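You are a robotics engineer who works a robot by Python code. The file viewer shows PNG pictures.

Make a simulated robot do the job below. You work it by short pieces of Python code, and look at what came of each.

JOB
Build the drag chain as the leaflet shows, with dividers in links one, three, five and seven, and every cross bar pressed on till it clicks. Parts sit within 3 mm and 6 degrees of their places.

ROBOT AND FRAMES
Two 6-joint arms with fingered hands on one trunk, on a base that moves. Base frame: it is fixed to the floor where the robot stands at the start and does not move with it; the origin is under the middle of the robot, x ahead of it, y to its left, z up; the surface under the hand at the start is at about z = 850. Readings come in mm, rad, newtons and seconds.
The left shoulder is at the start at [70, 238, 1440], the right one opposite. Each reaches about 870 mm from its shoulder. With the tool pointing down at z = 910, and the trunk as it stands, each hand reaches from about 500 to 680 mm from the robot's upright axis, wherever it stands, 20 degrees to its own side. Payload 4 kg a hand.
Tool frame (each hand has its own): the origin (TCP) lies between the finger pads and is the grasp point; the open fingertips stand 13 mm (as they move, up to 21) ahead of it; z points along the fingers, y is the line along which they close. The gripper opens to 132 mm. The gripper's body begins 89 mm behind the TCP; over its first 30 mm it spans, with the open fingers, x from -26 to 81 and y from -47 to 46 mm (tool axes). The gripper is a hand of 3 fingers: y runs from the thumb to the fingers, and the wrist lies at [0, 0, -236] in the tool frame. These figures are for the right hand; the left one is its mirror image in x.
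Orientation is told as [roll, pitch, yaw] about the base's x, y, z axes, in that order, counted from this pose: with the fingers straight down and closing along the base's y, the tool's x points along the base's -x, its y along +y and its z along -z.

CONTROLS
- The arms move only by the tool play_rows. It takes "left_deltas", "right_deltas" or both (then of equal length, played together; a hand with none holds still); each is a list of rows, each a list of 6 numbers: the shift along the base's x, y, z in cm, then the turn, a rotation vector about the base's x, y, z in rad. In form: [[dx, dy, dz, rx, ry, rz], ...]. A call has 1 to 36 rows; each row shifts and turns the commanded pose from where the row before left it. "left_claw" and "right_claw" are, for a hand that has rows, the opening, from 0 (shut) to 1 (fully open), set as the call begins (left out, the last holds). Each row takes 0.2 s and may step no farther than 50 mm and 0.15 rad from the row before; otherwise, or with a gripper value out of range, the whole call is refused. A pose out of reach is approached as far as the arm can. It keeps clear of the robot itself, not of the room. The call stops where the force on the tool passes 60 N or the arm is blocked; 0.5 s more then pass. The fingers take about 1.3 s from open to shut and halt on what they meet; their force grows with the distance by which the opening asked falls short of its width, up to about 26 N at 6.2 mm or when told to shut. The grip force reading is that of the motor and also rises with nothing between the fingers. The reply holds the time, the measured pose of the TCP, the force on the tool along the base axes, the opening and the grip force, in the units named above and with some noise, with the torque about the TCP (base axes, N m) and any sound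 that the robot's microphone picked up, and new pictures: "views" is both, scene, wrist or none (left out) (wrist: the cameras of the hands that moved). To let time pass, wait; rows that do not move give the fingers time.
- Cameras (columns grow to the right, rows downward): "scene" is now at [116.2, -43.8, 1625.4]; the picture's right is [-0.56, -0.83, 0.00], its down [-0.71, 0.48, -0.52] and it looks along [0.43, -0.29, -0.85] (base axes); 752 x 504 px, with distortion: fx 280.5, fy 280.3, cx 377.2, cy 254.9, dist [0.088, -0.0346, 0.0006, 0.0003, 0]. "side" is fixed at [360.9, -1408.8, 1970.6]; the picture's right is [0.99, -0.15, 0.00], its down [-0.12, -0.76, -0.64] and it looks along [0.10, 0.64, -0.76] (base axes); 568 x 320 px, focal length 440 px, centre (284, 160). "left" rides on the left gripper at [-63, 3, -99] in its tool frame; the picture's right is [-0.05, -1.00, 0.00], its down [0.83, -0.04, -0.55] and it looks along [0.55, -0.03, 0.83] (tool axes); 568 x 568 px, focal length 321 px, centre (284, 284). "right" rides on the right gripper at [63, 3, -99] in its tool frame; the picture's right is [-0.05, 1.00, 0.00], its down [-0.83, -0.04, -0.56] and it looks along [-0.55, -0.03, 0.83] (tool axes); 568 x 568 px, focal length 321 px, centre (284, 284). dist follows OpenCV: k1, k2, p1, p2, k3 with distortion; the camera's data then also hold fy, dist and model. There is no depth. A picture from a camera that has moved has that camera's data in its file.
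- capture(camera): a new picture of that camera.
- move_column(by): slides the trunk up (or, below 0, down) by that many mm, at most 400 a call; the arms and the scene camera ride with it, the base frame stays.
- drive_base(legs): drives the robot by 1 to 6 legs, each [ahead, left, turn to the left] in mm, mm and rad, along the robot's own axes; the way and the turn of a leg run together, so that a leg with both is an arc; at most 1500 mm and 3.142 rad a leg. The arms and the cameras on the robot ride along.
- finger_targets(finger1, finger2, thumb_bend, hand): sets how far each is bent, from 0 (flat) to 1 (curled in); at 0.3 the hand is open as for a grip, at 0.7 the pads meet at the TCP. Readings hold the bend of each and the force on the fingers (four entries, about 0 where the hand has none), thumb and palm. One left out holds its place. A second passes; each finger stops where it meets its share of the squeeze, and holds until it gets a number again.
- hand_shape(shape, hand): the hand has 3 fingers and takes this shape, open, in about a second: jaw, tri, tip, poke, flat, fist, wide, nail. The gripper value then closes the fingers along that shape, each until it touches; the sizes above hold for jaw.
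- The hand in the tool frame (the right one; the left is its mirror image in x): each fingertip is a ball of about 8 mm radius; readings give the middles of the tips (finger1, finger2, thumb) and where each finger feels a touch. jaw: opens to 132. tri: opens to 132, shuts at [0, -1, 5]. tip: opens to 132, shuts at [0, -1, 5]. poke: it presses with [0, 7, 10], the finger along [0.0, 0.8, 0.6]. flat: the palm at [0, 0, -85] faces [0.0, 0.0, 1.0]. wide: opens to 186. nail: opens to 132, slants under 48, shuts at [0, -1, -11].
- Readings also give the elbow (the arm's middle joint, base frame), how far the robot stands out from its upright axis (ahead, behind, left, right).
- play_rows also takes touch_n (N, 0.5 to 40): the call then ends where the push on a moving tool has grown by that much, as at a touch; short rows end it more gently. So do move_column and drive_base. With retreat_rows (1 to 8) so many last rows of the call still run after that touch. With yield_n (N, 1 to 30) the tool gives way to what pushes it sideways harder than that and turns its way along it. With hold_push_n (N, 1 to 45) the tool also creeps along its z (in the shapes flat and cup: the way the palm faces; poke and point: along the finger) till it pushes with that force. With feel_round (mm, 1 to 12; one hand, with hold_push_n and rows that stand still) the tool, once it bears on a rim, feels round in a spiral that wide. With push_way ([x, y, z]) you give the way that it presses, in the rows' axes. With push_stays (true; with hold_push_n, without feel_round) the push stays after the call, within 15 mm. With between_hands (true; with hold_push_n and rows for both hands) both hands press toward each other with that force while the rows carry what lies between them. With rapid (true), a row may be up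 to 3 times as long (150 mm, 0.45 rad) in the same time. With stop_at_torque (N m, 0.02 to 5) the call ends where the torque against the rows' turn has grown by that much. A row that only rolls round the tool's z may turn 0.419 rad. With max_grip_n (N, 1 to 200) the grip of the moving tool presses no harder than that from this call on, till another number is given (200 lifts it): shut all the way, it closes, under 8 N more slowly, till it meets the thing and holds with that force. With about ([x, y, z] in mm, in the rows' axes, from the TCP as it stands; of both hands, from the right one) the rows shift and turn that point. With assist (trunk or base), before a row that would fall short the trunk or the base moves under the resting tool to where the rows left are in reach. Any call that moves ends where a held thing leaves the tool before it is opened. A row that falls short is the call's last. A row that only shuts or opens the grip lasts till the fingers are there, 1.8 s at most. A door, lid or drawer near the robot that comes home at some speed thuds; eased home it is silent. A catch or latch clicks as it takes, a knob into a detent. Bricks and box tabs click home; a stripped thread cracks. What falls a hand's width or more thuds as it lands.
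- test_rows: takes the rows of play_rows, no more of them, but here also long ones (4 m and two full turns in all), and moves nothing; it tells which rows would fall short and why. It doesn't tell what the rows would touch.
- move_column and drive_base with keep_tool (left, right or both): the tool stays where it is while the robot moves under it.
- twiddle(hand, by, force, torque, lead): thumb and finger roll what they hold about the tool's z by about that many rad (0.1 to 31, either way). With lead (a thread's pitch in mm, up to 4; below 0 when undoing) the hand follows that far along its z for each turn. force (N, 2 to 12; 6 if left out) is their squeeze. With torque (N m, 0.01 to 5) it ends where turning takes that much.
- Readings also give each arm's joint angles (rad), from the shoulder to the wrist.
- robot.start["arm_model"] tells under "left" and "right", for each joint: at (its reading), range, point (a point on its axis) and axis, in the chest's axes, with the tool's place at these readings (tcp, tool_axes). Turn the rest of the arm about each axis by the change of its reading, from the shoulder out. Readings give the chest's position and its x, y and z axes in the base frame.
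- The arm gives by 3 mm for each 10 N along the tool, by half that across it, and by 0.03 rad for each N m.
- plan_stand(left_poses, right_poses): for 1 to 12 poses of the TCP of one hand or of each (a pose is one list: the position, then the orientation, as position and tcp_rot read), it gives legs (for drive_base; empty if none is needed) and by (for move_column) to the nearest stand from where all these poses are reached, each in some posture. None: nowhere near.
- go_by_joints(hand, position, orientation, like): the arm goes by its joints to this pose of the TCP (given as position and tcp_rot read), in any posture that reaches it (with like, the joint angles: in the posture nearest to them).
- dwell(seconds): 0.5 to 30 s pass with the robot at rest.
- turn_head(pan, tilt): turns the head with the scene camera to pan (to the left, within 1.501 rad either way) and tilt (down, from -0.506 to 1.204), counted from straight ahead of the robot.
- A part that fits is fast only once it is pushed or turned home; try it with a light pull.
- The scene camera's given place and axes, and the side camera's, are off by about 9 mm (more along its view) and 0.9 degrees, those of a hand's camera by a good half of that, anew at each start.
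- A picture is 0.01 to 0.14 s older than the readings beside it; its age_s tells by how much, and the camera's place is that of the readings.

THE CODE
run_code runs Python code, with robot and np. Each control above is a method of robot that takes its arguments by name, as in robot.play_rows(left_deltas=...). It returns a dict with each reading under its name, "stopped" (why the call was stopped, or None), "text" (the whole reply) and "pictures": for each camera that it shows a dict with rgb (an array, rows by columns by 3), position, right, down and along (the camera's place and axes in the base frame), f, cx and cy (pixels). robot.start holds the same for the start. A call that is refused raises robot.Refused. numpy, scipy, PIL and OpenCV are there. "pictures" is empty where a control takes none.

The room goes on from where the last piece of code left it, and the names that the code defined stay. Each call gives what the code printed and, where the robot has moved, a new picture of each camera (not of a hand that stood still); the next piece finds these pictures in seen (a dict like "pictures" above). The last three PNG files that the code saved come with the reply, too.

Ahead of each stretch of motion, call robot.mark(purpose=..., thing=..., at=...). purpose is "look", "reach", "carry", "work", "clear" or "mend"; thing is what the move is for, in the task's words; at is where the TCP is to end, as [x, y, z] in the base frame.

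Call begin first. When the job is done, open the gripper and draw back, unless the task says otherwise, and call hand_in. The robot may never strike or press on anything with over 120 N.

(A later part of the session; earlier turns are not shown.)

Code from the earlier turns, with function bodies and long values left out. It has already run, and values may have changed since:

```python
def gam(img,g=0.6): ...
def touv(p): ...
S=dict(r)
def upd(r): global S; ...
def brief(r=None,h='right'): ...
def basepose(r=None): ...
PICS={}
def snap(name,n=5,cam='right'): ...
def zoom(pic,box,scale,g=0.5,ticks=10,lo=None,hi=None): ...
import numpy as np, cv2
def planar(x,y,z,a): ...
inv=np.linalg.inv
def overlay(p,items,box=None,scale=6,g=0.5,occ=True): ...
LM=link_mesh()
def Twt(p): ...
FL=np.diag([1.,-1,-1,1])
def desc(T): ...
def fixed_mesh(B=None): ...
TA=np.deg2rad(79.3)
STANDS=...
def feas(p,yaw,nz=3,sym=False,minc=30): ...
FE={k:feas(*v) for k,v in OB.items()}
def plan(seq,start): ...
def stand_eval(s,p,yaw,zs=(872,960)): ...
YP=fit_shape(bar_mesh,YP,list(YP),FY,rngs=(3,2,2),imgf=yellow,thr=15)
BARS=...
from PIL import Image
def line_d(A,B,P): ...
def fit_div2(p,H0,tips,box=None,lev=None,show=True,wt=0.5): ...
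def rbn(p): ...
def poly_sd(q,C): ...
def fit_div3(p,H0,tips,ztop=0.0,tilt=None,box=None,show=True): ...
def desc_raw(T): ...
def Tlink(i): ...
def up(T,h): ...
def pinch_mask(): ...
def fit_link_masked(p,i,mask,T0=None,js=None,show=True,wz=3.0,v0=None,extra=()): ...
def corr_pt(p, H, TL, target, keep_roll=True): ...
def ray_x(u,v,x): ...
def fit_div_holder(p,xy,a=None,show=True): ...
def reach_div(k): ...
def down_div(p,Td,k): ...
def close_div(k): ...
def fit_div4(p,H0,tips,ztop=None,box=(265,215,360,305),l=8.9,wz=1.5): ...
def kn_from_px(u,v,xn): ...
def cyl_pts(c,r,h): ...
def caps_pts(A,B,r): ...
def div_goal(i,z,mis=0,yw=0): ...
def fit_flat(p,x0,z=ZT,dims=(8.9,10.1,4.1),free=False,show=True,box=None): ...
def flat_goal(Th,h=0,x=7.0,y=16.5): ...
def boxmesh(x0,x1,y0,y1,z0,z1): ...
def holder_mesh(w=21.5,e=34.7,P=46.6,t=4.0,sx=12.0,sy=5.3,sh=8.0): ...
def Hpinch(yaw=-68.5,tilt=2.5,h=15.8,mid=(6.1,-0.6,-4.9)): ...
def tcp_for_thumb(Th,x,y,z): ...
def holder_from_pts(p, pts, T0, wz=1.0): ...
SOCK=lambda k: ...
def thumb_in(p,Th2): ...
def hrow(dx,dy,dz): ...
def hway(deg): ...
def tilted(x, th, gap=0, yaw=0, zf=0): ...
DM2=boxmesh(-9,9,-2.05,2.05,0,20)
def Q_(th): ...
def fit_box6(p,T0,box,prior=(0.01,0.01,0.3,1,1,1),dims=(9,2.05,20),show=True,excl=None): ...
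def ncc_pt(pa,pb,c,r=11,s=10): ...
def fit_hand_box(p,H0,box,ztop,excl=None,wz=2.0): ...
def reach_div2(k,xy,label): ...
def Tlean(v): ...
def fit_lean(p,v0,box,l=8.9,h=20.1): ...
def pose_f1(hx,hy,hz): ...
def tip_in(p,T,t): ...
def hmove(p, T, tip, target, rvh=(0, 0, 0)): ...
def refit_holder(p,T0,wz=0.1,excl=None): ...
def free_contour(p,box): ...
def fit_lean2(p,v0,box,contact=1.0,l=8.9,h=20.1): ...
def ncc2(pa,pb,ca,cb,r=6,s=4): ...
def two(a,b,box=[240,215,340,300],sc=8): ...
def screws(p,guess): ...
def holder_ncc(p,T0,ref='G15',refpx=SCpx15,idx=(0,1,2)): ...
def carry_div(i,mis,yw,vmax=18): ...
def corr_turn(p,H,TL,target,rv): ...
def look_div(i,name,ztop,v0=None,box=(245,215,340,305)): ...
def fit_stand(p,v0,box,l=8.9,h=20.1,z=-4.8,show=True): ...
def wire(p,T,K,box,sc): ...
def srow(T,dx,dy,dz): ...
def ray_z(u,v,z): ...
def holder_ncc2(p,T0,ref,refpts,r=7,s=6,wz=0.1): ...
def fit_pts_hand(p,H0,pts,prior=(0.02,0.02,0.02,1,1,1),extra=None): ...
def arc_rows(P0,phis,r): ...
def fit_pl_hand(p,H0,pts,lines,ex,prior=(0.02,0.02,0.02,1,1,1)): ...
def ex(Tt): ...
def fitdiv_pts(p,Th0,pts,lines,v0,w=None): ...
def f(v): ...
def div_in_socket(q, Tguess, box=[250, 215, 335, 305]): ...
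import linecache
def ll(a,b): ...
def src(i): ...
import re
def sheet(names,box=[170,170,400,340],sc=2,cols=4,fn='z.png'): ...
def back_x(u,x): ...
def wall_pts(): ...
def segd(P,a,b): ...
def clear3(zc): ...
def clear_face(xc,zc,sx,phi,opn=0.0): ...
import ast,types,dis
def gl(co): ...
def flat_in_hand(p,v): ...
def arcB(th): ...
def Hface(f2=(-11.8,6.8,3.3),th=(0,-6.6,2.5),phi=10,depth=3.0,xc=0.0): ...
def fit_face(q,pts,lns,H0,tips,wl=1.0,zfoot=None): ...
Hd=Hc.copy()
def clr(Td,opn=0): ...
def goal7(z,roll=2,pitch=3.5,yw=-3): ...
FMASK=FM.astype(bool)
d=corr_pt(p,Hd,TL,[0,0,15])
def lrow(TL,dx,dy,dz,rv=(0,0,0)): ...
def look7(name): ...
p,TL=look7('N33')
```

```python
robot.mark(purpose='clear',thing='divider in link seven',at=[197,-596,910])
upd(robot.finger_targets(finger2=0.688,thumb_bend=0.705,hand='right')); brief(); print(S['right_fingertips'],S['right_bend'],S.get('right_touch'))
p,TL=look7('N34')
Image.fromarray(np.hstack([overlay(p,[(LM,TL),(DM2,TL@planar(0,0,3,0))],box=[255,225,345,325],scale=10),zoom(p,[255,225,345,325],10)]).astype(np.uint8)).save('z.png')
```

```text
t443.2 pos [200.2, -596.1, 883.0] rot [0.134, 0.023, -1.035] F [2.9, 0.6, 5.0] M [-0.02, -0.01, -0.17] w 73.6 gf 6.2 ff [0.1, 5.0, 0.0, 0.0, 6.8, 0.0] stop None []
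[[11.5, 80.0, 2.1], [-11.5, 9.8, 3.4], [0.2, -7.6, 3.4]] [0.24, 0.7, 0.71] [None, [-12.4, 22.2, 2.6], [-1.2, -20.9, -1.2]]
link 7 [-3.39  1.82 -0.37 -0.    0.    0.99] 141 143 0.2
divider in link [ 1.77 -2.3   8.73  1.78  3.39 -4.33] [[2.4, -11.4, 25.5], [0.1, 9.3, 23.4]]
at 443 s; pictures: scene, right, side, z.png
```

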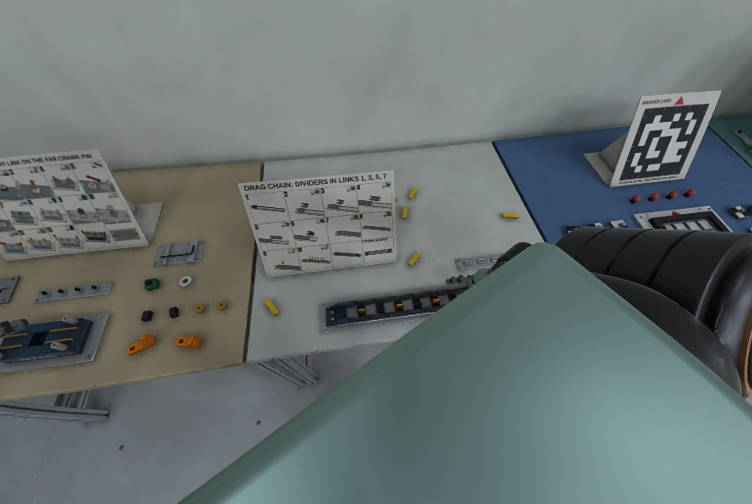

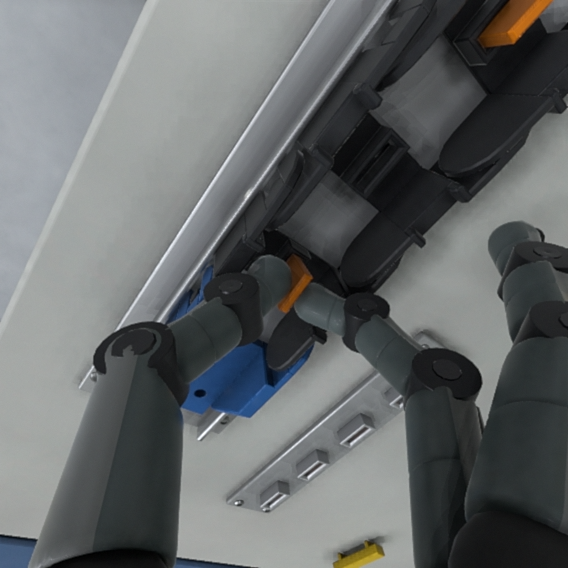

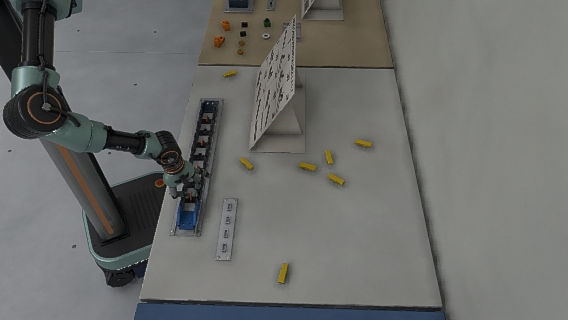

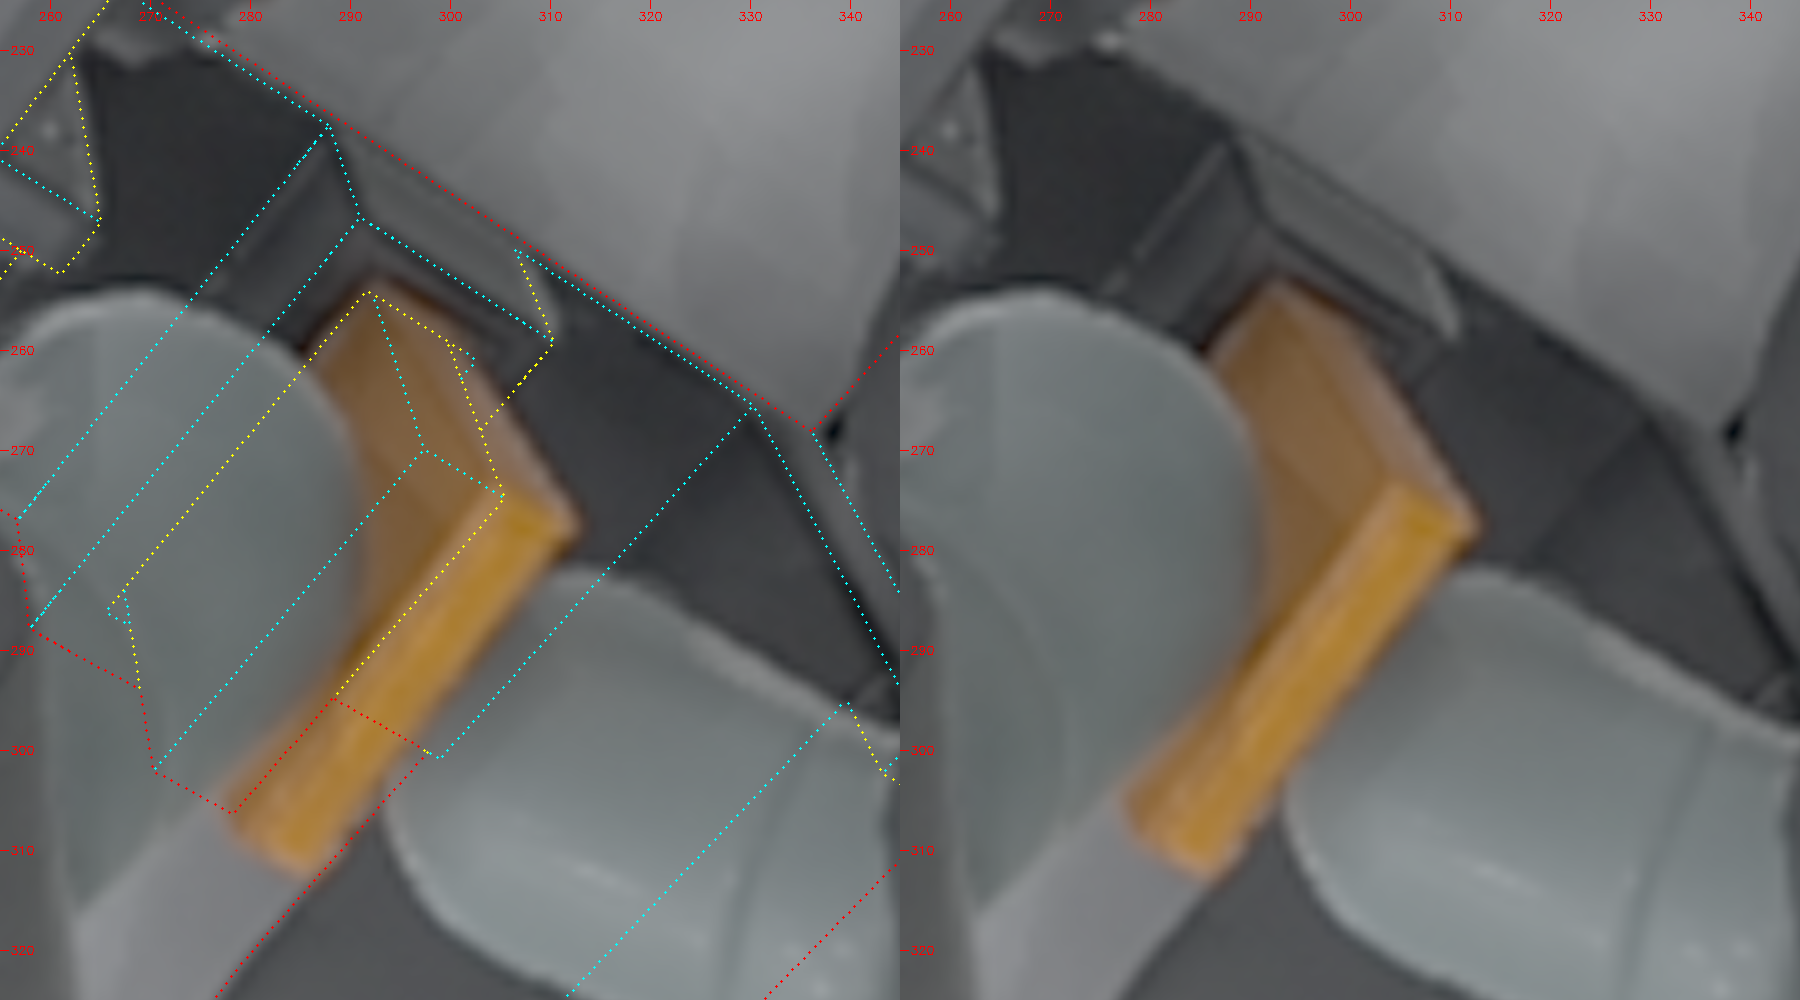

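```python
upd(robot.play_rows(right_deltas=[lrow(TL,0,0.1,1.1)]*4)); brief(); print(S['right_fingertips'],S.get('right_touch'))
p,TL=look7('N35')
Image.fromarray(np.hstack([overlay(p,[(LM,TL),(DM2,TL@planar(0,0,3,0))],box=[255,225,345,325],scale=10),zoom(p,[255,225,345,325],10)]).astype(np.uint8)).save('z.png')
```

```text
t444.8 pos [197.9, -596.4, 885.8] rot [0.133, 0.026, -1.032] F [1.9, -0.7, 0.8] M [-0.01, 0.0, -0.03] w 73.5 gf 0.6 ff [0.1, 0.4, 0.0, 0.0, 1.3, 0.1] stop stopped in row 4 (right hand): the held thing left the tool; the commanded pose is now the measured one ["right joints allow a turn about the tool's z of: [3.142, -2.793]", 'stopped in row 4 (right hand): the held thing left the tool; the commanded pose is now the measured one']
[[11.5, 80.0, 2.1], [-12.1, 10.6, 3.8], [0.2, -7.6, 3.4]] [None, None, [0.7, -20.4, -1.3]]
link 7 [-5.12  1.73  0.29 -0.   -0.   -0.13] 142 145 0.2
divider in link [ 0.39 -1.37 11.14  1.76  3.47 -3.08] [[1.3, -11.5, 27.6], [-1.5, 10.2, 25.8]]
at 445 s; pictures: scene, side, z.png
```

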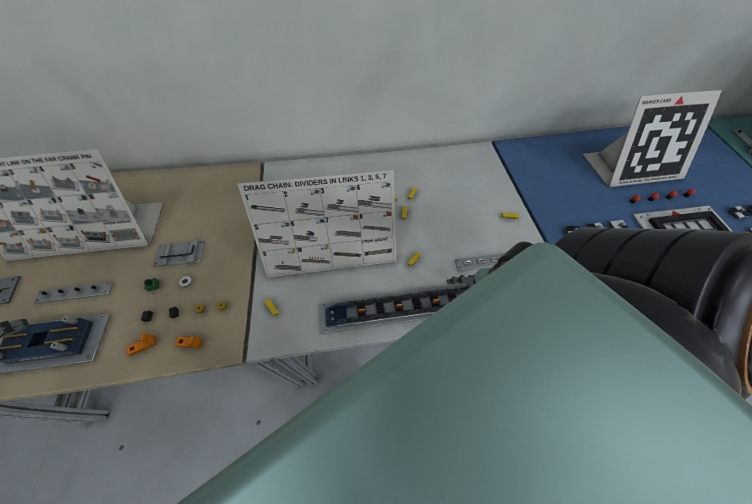

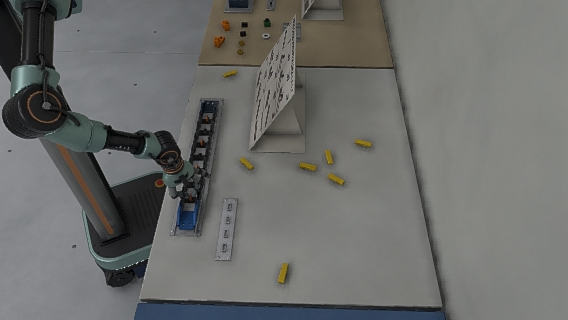

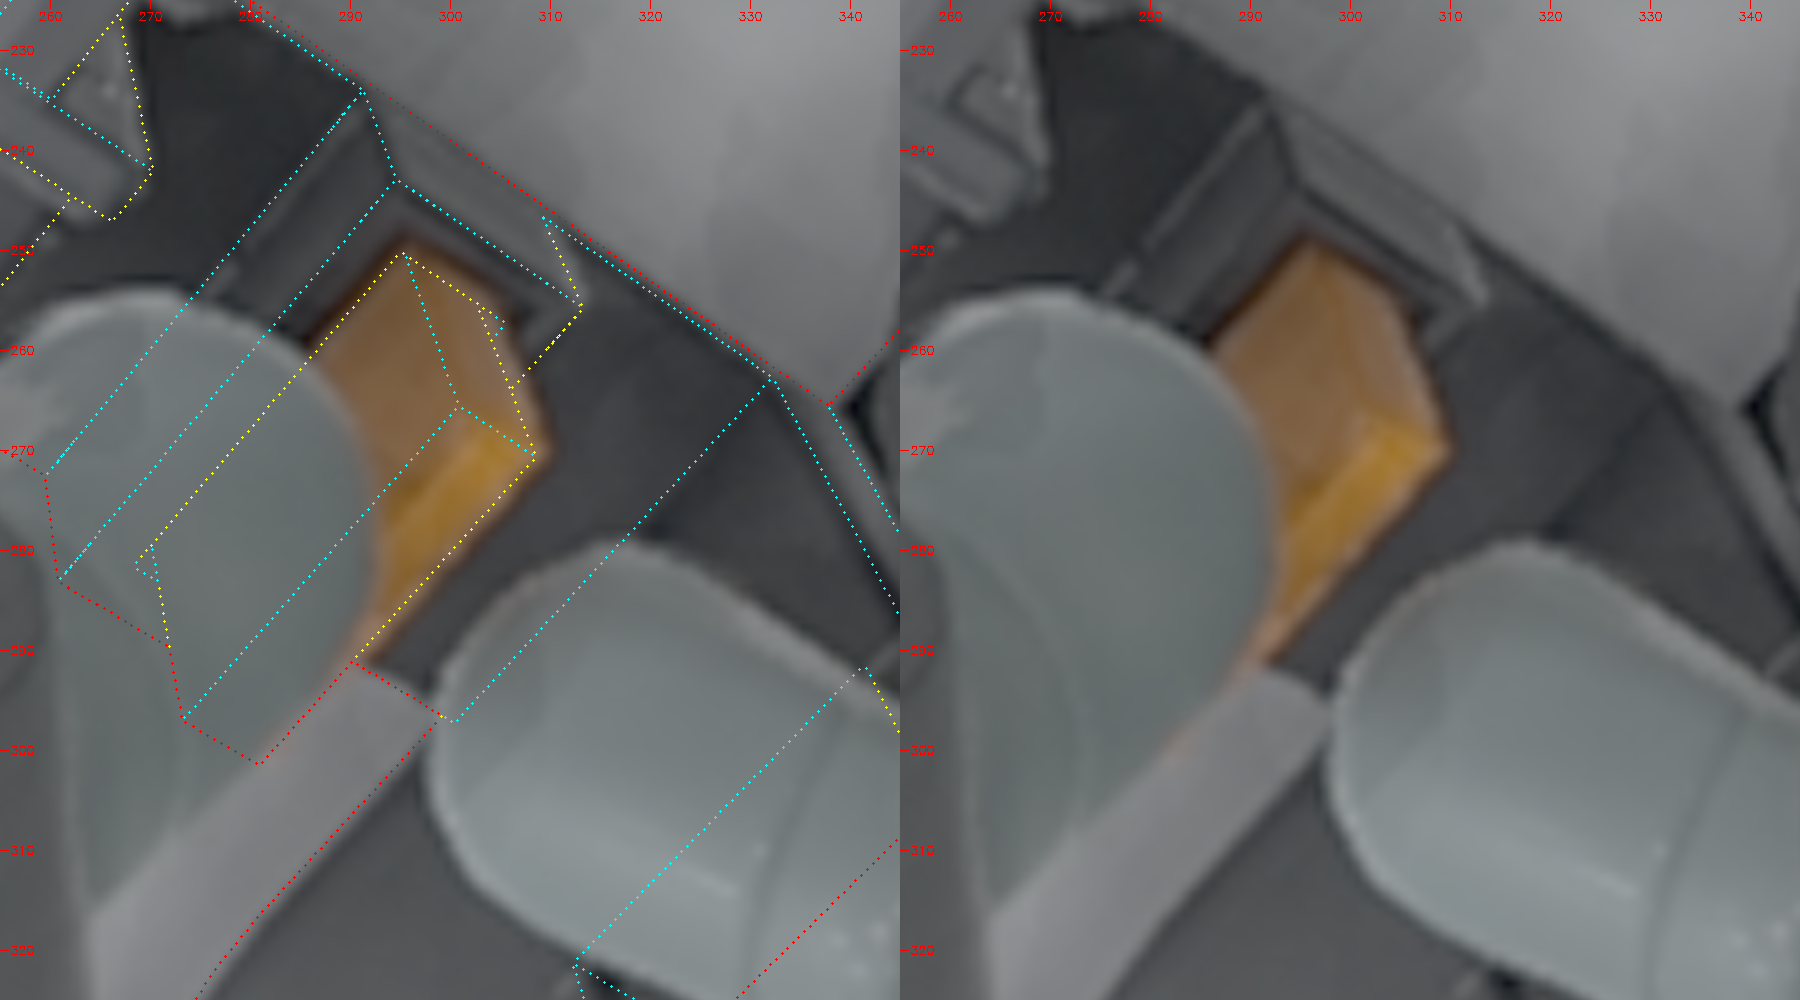

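```python
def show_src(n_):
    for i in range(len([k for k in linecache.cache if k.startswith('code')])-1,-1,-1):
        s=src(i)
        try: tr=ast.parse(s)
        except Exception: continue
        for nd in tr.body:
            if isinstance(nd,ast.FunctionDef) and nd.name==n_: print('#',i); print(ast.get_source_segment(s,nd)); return
for n_ in ['feas','plan','stand_eval','standof','leg_to','drive_sim','base_clear','via_base','arm_at','sim','basepose','arm_clear','hand_clear','leaf_d','lift_drive','_go','release','wait_grip','close_on','descend_and_grip']: show_src(n_)
print(BARS, YP)
```

```text
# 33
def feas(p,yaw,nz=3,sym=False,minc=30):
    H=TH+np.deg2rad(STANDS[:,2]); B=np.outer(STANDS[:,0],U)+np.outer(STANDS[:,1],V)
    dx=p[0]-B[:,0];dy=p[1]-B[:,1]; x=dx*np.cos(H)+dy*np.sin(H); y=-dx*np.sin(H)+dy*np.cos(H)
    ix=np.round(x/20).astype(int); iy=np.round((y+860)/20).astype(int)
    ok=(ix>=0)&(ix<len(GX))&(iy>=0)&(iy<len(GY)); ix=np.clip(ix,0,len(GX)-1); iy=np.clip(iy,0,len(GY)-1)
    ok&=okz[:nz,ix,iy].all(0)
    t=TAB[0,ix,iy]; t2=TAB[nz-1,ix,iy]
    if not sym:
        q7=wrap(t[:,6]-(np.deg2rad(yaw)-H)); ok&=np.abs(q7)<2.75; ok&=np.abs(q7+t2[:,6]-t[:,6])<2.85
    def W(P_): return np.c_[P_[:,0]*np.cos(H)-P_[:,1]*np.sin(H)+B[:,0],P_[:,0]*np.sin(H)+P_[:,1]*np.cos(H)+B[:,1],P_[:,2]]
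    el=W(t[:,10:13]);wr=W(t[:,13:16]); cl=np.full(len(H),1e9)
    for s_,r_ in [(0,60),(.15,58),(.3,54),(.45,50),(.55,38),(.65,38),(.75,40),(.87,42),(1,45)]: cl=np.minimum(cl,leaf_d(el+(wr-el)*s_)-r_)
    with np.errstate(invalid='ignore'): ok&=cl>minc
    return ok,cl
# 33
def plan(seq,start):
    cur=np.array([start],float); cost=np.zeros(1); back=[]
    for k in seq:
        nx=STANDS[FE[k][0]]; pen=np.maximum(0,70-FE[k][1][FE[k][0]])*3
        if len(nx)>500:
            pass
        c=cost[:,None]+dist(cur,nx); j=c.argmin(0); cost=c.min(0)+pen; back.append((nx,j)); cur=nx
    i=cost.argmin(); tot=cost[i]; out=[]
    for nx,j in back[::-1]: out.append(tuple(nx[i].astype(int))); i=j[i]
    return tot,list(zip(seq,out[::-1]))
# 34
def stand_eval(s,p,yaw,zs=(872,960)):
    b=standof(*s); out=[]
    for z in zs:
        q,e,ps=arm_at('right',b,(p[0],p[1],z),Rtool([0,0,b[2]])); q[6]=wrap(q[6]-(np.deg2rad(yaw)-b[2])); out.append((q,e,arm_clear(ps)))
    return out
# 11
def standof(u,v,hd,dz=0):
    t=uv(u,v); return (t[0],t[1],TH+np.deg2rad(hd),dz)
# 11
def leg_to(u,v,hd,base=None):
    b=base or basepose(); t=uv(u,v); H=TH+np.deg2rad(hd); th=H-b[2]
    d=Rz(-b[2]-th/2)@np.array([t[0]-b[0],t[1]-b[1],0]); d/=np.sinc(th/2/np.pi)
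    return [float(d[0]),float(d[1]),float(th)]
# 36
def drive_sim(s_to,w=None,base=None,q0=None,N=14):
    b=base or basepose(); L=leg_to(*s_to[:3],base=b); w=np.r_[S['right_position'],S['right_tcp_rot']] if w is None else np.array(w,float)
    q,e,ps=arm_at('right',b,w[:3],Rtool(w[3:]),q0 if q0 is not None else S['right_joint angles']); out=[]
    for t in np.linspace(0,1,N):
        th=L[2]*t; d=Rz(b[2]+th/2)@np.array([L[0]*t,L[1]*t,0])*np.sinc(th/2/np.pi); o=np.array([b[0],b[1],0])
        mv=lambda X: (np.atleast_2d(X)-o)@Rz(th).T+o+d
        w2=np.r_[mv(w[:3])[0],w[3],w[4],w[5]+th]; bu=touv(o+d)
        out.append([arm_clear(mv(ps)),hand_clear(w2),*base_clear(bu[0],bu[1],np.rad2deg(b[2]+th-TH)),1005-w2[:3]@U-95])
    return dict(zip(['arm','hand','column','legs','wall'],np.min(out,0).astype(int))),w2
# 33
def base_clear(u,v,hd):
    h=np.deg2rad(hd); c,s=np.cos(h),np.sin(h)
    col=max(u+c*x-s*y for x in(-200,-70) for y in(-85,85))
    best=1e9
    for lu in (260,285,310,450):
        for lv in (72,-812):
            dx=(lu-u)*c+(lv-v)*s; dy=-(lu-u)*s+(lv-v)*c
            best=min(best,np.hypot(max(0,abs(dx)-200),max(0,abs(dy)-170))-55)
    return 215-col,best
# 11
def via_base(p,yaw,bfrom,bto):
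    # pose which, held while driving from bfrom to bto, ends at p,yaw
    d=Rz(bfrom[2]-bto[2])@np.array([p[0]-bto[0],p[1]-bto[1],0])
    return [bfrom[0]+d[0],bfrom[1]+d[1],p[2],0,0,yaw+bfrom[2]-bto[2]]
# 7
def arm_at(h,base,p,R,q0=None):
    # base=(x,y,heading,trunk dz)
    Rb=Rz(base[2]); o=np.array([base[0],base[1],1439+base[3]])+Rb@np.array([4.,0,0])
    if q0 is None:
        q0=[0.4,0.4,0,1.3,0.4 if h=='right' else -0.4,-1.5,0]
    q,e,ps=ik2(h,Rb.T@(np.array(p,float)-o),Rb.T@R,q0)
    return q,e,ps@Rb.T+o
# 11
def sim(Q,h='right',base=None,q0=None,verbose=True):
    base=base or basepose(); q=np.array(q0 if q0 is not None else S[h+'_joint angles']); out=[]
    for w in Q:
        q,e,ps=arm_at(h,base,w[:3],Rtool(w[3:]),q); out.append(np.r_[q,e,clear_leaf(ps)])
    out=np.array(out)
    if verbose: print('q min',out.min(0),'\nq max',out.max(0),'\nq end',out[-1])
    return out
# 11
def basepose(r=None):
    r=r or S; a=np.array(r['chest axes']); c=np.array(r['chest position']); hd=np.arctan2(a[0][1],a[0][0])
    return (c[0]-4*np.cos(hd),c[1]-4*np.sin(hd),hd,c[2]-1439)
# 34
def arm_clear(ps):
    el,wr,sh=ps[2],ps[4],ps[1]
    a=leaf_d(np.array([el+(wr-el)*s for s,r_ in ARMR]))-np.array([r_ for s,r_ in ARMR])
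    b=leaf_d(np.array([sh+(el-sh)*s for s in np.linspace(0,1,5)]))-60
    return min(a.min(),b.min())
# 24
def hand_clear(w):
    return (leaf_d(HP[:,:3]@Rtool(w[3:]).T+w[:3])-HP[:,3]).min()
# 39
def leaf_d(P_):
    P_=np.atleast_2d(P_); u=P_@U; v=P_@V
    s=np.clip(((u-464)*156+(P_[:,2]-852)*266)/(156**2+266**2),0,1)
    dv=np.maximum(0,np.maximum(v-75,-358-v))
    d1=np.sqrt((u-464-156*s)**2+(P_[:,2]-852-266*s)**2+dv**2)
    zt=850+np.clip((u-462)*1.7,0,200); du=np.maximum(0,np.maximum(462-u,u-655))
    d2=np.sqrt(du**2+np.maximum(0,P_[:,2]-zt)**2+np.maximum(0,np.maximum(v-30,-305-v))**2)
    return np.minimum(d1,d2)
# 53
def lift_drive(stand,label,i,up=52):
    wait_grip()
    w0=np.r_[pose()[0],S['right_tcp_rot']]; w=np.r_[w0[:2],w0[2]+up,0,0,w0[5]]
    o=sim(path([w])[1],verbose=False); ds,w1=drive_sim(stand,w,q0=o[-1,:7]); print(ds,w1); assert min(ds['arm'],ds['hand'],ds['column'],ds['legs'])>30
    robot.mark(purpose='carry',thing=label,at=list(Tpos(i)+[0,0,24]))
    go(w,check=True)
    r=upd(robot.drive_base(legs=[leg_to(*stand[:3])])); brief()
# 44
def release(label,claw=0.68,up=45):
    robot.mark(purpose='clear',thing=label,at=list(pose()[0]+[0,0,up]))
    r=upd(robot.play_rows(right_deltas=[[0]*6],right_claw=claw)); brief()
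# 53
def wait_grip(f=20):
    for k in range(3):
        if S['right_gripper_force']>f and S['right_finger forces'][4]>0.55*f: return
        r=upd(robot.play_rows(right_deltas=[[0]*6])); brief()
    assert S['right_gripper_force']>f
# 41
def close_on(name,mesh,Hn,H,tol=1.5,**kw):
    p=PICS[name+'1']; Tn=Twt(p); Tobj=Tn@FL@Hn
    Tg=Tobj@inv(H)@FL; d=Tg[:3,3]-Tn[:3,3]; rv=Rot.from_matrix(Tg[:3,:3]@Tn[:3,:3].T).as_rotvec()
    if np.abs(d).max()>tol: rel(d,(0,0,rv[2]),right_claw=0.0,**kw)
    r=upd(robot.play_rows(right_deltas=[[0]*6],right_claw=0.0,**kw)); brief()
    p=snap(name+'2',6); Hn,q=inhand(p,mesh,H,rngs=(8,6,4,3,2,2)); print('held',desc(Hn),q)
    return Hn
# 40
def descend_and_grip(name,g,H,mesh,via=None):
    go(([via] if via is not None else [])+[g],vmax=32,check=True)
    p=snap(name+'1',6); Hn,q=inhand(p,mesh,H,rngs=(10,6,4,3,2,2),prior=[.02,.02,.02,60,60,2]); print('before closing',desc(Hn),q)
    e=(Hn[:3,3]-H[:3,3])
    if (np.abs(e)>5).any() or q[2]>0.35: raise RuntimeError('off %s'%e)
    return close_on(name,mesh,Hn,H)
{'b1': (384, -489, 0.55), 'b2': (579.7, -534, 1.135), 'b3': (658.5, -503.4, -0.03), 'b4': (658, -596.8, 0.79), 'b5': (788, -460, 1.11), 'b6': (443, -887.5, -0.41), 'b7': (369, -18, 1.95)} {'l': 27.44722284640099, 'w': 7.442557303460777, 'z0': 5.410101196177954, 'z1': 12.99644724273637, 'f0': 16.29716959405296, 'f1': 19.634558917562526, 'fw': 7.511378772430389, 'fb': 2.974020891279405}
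at 445 s; pictures: none, as the robot has not moved
```

```python
print([k for k in PICS.keys()][:70]); print(list(FE.keys())); print(STANDS.min(0),STANDS.max(0),len(STANDS)); print(basepose(), touv(np.r_[basepose()[:2],0]))
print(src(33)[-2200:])
for i in range(1,8): print(i,desc(Tlink(i)),touv(Tlink(i)[:3,3]))
for k,b in BARS.items(): print(k,touv(np.r_[b[:2],850]))
import os; print([f for f in os.listdir('.') if f.endswith('png')])
```

```text
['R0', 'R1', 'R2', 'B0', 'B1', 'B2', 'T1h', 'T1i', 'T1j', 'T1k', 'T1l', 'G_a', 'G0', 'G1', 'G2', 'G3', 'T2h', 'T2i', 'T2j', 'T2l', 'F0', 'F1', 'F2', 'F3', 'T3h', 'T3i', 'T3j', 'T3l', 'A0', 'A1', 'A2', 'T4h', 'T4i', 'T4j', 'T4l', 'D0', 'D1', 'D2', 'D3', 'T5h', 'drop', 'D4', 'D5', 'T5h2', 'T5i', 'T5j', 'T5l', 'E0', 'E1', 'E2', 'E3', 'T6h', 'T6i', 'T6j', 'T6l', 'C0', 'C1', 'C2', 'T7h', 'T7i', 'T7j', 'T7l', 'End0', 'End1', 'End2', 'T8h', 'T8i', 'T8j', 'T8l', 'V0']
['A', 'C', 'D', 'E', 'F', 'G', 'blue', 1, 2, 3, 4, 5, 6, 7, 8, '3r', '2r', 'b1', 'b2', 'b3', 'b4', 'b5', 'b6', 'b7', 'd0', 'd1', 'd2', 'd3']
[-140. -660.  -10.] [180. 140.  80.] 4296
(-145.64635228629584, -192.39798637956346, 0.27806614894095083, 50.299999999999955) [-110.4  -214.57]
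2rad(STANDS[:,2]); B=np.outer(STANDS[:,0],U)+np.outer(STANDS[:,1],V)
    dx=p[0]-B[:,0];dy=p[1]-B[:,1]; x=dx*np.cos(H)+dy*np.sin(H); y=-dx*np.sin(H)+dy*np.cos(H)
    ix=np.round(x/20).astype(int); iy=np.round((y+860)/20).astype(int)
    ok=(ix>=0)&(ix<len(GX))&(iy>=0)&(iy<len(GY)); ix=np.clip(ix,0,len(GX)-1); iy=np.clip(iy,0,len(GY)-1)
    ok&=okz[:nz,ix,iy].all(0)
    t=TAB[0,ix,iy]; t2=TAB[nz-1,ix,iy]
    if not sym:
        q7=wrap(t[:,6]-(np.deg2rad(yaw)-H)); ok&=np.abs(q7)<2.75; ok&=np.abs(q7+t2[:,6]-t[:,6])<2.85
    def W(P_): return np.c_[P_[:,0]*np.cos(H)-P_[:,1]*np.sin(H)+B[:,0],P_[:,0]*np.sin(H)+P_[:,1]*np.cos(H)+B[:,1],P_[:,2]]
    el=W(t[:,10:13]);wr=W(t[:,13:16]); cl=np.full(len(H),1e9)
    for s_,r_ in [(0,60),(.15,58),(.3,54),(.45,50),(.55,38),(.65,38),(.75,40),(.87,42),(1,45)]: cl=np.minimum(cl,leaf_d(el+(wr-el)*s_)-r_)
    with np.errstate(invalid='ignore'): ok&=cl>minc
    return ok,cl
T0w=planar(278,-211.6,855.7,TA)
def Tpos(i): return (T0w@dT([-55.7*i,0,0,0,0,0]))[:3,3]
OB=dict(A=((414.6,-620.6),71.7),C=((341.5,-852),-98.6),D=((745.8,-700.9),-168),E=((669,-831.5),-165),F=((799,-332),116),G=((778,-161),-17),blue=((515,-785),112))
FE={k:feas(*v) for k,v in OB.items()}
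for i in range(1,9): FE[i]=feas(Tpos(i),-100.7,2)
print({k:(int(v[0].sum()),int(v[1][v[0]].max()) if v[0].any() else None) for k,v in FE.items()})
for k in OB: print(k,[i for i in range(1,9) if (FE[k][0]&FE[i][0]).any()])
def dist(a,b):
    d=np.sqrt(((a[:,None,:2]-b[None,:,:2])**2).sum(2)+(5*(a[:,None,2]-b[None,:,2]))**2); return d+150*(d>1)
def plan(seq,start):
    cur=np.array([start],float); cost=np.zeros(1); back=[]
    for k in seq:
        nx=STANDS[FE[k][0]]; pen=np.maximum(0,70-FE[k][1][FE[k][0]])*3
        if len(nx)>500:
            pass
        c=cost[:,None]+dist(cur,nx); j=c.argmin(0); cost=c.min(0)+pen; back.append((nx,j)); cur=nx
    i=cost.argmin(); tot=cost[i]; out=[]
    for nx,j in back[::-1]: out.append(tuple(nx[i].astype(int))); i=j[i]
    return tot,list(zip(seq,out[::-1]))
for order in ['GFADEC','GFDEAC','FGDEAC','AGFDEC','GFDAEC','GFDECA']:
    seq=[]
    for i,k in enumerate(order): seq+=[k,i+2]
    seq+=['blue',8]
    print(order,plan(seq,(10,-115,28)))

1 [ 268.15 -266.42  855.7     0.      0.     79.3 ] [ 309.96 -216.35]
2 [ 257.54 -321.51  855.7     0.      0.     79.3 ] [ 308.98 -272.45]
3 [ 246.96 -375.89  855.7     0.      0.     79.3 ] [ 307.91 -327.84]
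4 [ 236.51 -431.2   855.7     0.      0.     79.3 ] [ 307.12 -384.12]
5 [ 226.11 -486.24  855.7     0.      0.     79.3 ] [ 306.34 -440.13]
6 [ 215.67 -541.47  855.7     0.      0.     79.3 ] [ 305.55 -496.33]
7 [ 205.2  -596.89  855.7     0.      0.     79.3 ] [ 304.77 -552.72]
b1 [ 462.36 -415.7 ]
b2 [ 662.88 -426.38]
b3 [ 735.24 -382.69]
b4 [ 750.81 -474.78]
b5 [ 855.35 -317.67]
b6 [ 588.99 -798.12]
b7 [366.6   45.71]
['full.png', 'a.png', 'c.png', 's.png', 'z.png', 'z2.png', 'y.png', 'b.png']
at 445 s; pictures: none, as the robot has not moved
```

```python
print(robot.start['pictures'].keys())
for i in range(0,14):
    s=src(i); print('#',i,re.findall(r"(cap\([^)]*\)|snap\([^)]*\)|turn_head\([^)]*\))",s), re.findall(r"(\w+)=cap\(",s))
ims=[cv2.resize(gam(PICS[k]['f32'],0.7).astype(np.uint8),(568,568)) for k in ('R0','R1','R2')]
Image.fromarray(np.hstack(ims)).save('z.png')
```

```text
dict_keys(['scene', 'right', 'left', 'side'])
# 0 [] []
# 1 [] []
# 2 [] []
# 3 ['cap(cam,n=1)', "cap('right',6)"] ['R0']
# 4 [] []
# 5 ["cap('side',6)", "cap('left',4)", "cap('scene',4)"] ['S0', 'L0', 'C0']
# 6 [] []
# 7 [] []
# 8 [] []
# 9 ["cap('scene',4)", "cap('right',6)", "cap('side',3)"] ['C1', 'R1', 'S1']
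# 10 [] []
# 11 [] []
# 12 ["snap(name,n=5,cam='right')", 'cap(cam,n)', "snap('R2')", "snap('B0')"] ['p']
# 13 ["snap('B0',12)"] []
at 445 s; pictures: z.png
```

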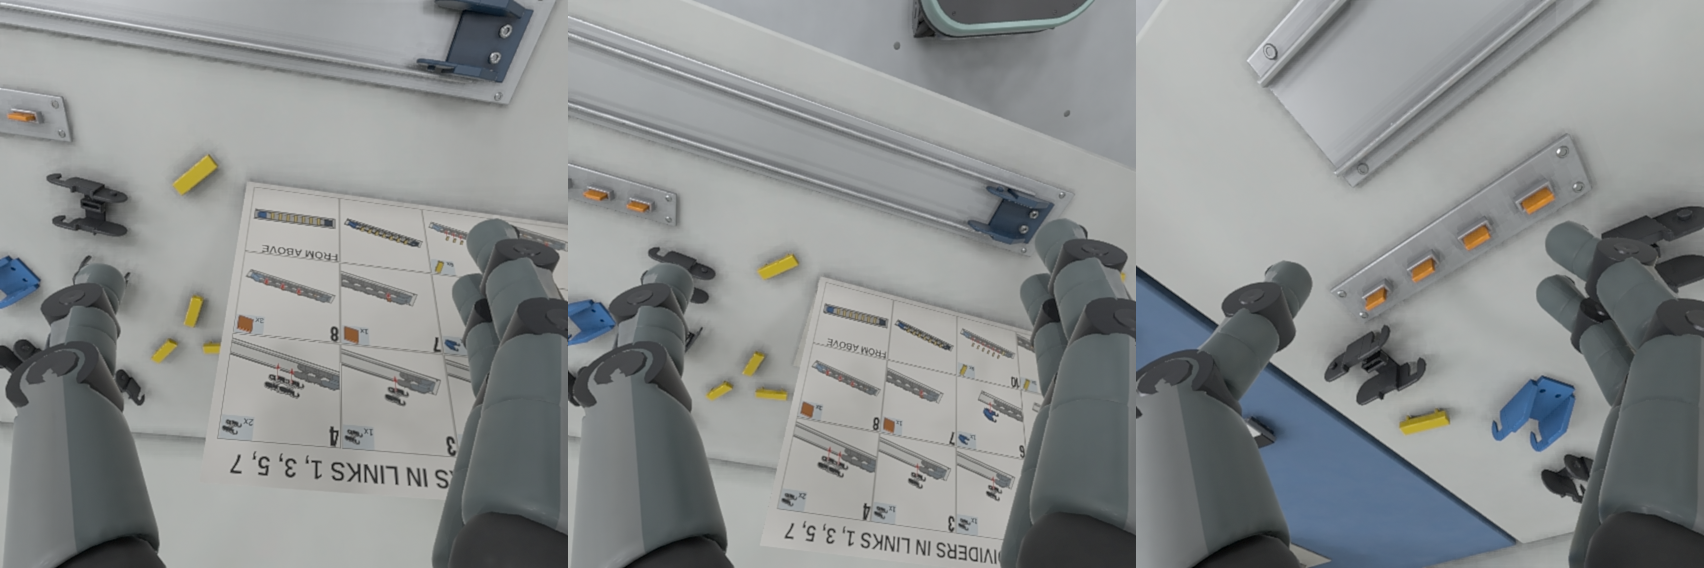

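```python
Image.fromarray(zoom(PICS['R0'],[240,195,470,290],8,0.9,ticks=0)[::-1,::-1].astype(np.uint8)).save('z.png')
import itertools
for i in range(1,8): FE['L%d'%i]=feas(Tlink(i)[:3,3],np.rad2deg(TA)-90,2)
for k,b in BARS.items():
    FE[k]=feas(b,0,2,sym=True)
print({k:int(FE[k][0].sum()) for k in list(BARS)+['L%d'%i for i in range(1,8)]})
for k in BARS: print(k,[(i,int((FE[k][0]&FE['L%d'%i][0]).sum())) for i in range(1,8)])
cur=(-110,-215,26)
for k,b in BARS.items():
    o=stand_eval(cur+(50,),b,0); print(k,[(e.round(1),int(c),q.round(2)[[0,1,3,5]].tolist()) for q,e,c in o])
for i in range(1,8):
    o=stand_eval(cur+(50,),Tlink(i)[:3,3],-10.7,zs=(888,930)); print(i,[(e.round(1),int(c),q.round(2)[[0,1,3,5,6]].tolist()) for q,e,c in o])
```

```text
{'b1': 1766, 'b2': 774, 'b3': 403, 'b4': 469, 'b5': 39, 'b6': 817, 'b7': 807, 'L1': 1069, 'L2': 1091, 'L3': 1091, 'L4': 1086, 'L5': 1097, 'L6': 1125, 'L7': 1130}
b1 [(1, 568), (2, 680), (3, 785), (4, 855), (5, 887), (6, 869), (7, 795)]
b2 [(1, 125), (2, 143), (3, 155), (4, 149), (5, 123), (6, 104), (7, 70)]
b3 [(1, 28), (2, 28), (3, 33), (4, 27), (5, 10), (6, 2), (7, 0)]
b4 [(1, 15), (2, 16), (3, 17), (4, 20), (5, 13), (6, 8), (7, 2)]
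b5 [(1, 0), (2, 0), (3, 0), (4, 0), (5, 0), (6, 0), (7, 0)]
b6 [(1, 8), (2, 21), (3, 31), (4, 45), (5, 70), (6, 117), (7, 172)]
b7 [(1, 373), (2, 258), (3, 140), (4, 50), (5, 26), (6, 18), (7, 11)]
b1 [(0.0, 98, [0.1, 0.44, 1.21, -1.35]), (0.1, 139, [0.04, 0.56, 1.53, -1.57])]
b2 [(82.1, 22, [0.84, 0.39, 0.18, -1.02]), (44.5, 60, [0.82, 0.43, 0.43, -1.33])]
b3 [(155.2, 10, [0.99, 0.32, 0.03, -1.07]), (116.0, 69, [1.1, 0.35, 0.04, -1.18])]
b4 [(186.5, 31, [0.97, 0.41, 0.03, -1.1]), (147.9, 85, [1.07, 0.45, 0.05, -1.21])]
b5 [(236.6, 35, [0.79, 0.27, 0.56, -1.25]), (215.5, 104, [0.97, 0.27, 0.43, -1.37])]
b6 [(226.5, 288, [0.28, 0.79, 0.52, -1.38]), (188.2, 308, [0.76, 0.85, 0.03, -1.34])]
b7 [(26.3, 178, [0.59, -0.4, 0.55, -1.2]), (58.4, 184, [0.59, -0.4, 0.76, -1.43])]
1 [(0.1, 225, [-0.12, -0.16, 1.63, -1.51, -1.11]), (0.2, 247, [-0.13, -0.18, 1.77, -1.64, -1.14])]
2 [(0.1, 226, [-0.2, -0.0, 1.72, -1.52, -1.1]), (0.1, 247, [-0.21, -0.01, 1.86, -1.65, -1.1])]
3 [(0.1, 227, [-0.28, 0.17, 1.77, -1.5, -1.07]), (0.0, 248, [-0.29, 0.2, 1.91, -1.62, -1.04])]
4 [(0.0, 229, [-0.36, 0.36, 1.8, -1.42, -1.02]), (0.0, 250, [-0.39, 0.43, 1.94, -1.52, -0.95])]
5 [(0.0, 240, [-0.45, 0.55, 1.79, -1.31, -0.99]), (0.0, 261, [-0.5, 0.68, 1.93, -1.36, -0.88])]
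6 [(0.1, 262, [-0.56, 0.74, 1.75, -1.15, -0.97]), (0.0, 281, [-0.65, 0.92, 1.89, -1.14, -0.82])]
7 [(0.0, 292, [-0.66, 0.91, 1.68, -0.98, -1.0]), (0.0, 309, [-0.83, 1.17, 1.82, -0.87, -0.8])]
at 445 s; pictures: z.png
```

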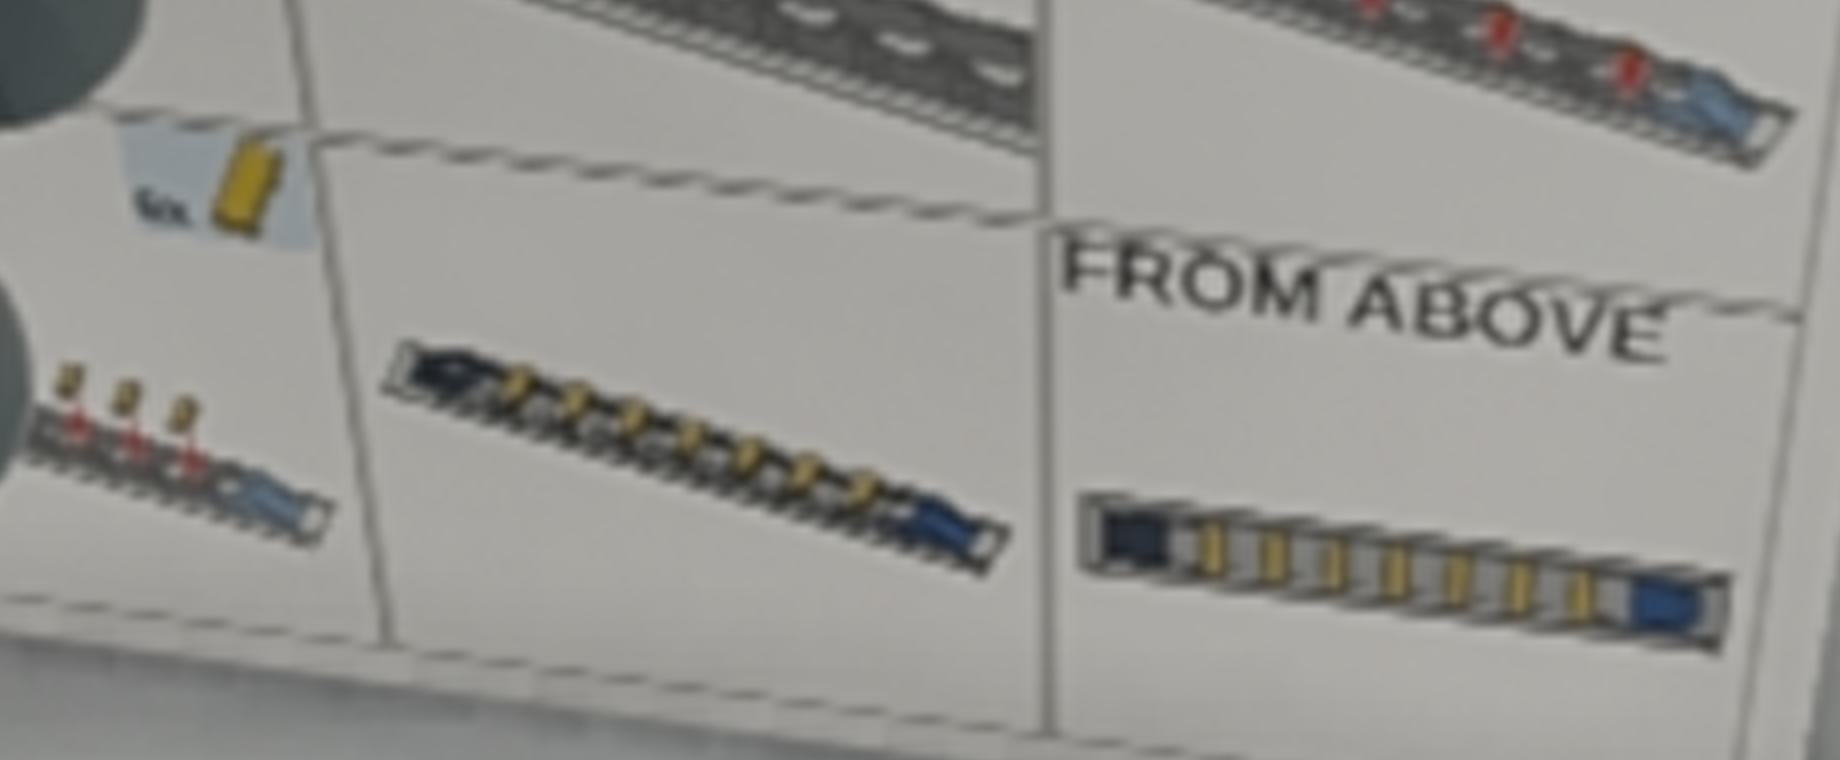

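```python
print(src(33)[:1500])
res=[]
for first in (('b1','b7'),('b7','b1')):
    for pm in itertools.permutations(['b2','b3','b4','b5']):
        bs=list(first)+list(pm)+['b6']; seq=[]
        for i,k in enumerate(bs): seq+=[k,'L%d'%(i+1)]
        if pm.index('b2') not in (0,3): continue
        res.append(plan(seq,(-110,-215,26)))
res.sort(key=lambda x:x[0])
for r_ in res[:3]+[x for x in res if x[1][0][0]=='b1'][:2]: print(round(r_[0]),[(k,tuple(map(int,s))) for k,s in r_[1]])
```

```text
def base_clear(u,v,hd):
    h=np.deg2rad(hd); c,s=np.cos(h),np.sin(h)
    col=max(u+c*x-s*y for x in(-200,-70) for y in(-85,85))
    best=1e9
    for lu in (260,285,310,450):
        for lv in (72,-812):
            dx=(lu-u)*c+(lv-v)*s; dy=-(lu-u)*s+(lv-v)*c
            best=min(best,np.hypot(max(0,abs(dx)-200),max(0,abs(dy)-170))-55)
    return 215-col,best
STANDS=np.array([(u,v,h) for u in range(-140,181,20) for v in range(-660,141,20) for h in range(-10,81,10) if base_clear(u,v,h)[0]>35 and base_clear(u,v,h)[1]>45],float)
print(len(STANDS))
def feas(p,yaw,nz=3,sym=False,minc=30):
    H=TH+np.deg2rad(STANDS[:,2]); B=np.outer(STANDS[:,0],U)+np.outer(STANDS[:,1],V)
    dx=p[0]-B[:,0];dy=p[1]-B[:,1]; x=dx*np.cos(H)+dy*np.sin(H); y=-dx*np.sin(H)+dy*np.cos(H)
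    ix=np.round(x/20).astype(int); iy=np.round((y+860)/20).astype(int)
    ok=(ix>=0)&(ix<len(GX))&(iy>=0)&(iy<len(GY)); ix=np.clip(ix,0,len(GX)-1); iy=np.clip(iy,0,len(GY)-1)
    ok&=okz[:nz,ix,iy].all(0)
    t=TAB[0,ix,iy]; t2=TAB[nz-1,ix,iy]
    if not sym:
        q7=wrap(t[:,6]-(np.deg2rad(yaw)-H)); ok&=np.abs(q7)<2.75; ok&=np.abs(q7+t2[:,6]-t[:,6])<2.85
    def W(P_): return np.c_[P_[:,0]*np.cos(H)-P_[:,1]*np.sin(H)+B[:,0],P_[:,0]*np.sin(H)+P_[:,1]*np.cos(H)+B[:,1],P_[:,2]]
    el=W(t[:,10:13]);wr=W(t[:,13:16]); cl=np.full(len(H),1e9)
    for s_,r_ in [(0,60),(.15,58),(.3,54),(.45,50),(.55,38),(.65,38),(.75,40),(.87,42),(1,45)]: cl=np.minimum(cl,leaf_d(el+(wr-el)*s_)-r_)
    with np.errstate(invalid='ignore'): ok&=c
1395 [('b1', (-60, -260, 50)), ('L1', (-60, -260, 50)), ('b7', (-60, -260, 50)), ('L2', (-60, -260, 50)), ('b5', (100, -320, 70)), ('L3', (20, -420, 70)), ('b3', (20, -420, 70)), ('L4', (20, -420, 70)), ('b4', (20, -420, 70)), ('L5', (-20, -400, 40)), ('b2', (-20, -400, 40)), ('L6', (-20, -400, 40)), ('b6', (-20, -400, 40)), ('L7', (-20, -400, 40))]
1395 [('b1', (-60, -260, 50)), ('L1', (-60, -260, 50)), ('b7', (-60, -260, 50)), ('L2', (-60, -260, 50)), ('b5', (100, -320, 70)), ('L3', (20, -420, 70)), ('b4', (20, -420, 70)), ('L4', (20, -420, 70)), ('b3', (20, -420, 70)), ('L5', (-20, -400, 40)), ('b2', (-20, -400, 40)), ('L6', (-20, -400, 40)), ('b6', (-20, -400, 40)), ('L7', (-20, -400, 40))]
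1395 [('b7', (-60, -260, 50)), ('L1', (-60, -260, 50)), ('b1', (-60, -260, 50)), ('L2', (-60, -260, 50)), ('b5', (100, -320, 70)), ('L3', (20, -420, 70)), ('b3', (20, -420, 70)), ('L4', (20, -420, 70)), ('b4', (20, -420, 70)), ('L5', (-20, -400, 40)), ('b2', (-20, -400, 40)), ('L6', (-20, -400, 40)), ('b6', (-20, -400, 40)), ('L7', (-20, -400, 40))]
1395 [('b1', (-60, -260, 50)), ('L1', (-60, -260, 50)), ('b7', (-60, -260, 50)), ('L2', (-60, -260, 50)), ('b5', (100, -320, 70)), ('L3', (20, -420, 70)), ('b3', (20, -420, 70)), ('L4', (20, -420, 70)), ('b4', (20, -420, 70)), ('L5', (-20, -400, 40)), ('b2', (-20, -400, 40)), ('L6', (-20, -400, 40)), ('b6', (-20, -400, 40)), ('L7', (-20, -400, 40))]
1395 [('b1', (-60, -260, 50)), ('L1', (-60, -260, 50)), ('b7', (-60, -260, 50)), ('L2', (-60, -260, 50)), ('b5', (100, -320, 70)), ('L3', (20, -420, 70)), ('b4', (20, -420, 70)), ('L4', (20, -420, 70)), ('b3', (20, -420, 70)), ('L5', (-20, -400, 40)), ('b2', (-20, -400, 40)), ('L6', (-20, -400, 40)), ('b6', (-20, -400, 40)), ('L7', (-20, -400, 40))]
at 445 s; pictures: none, as the robot has not moved
```

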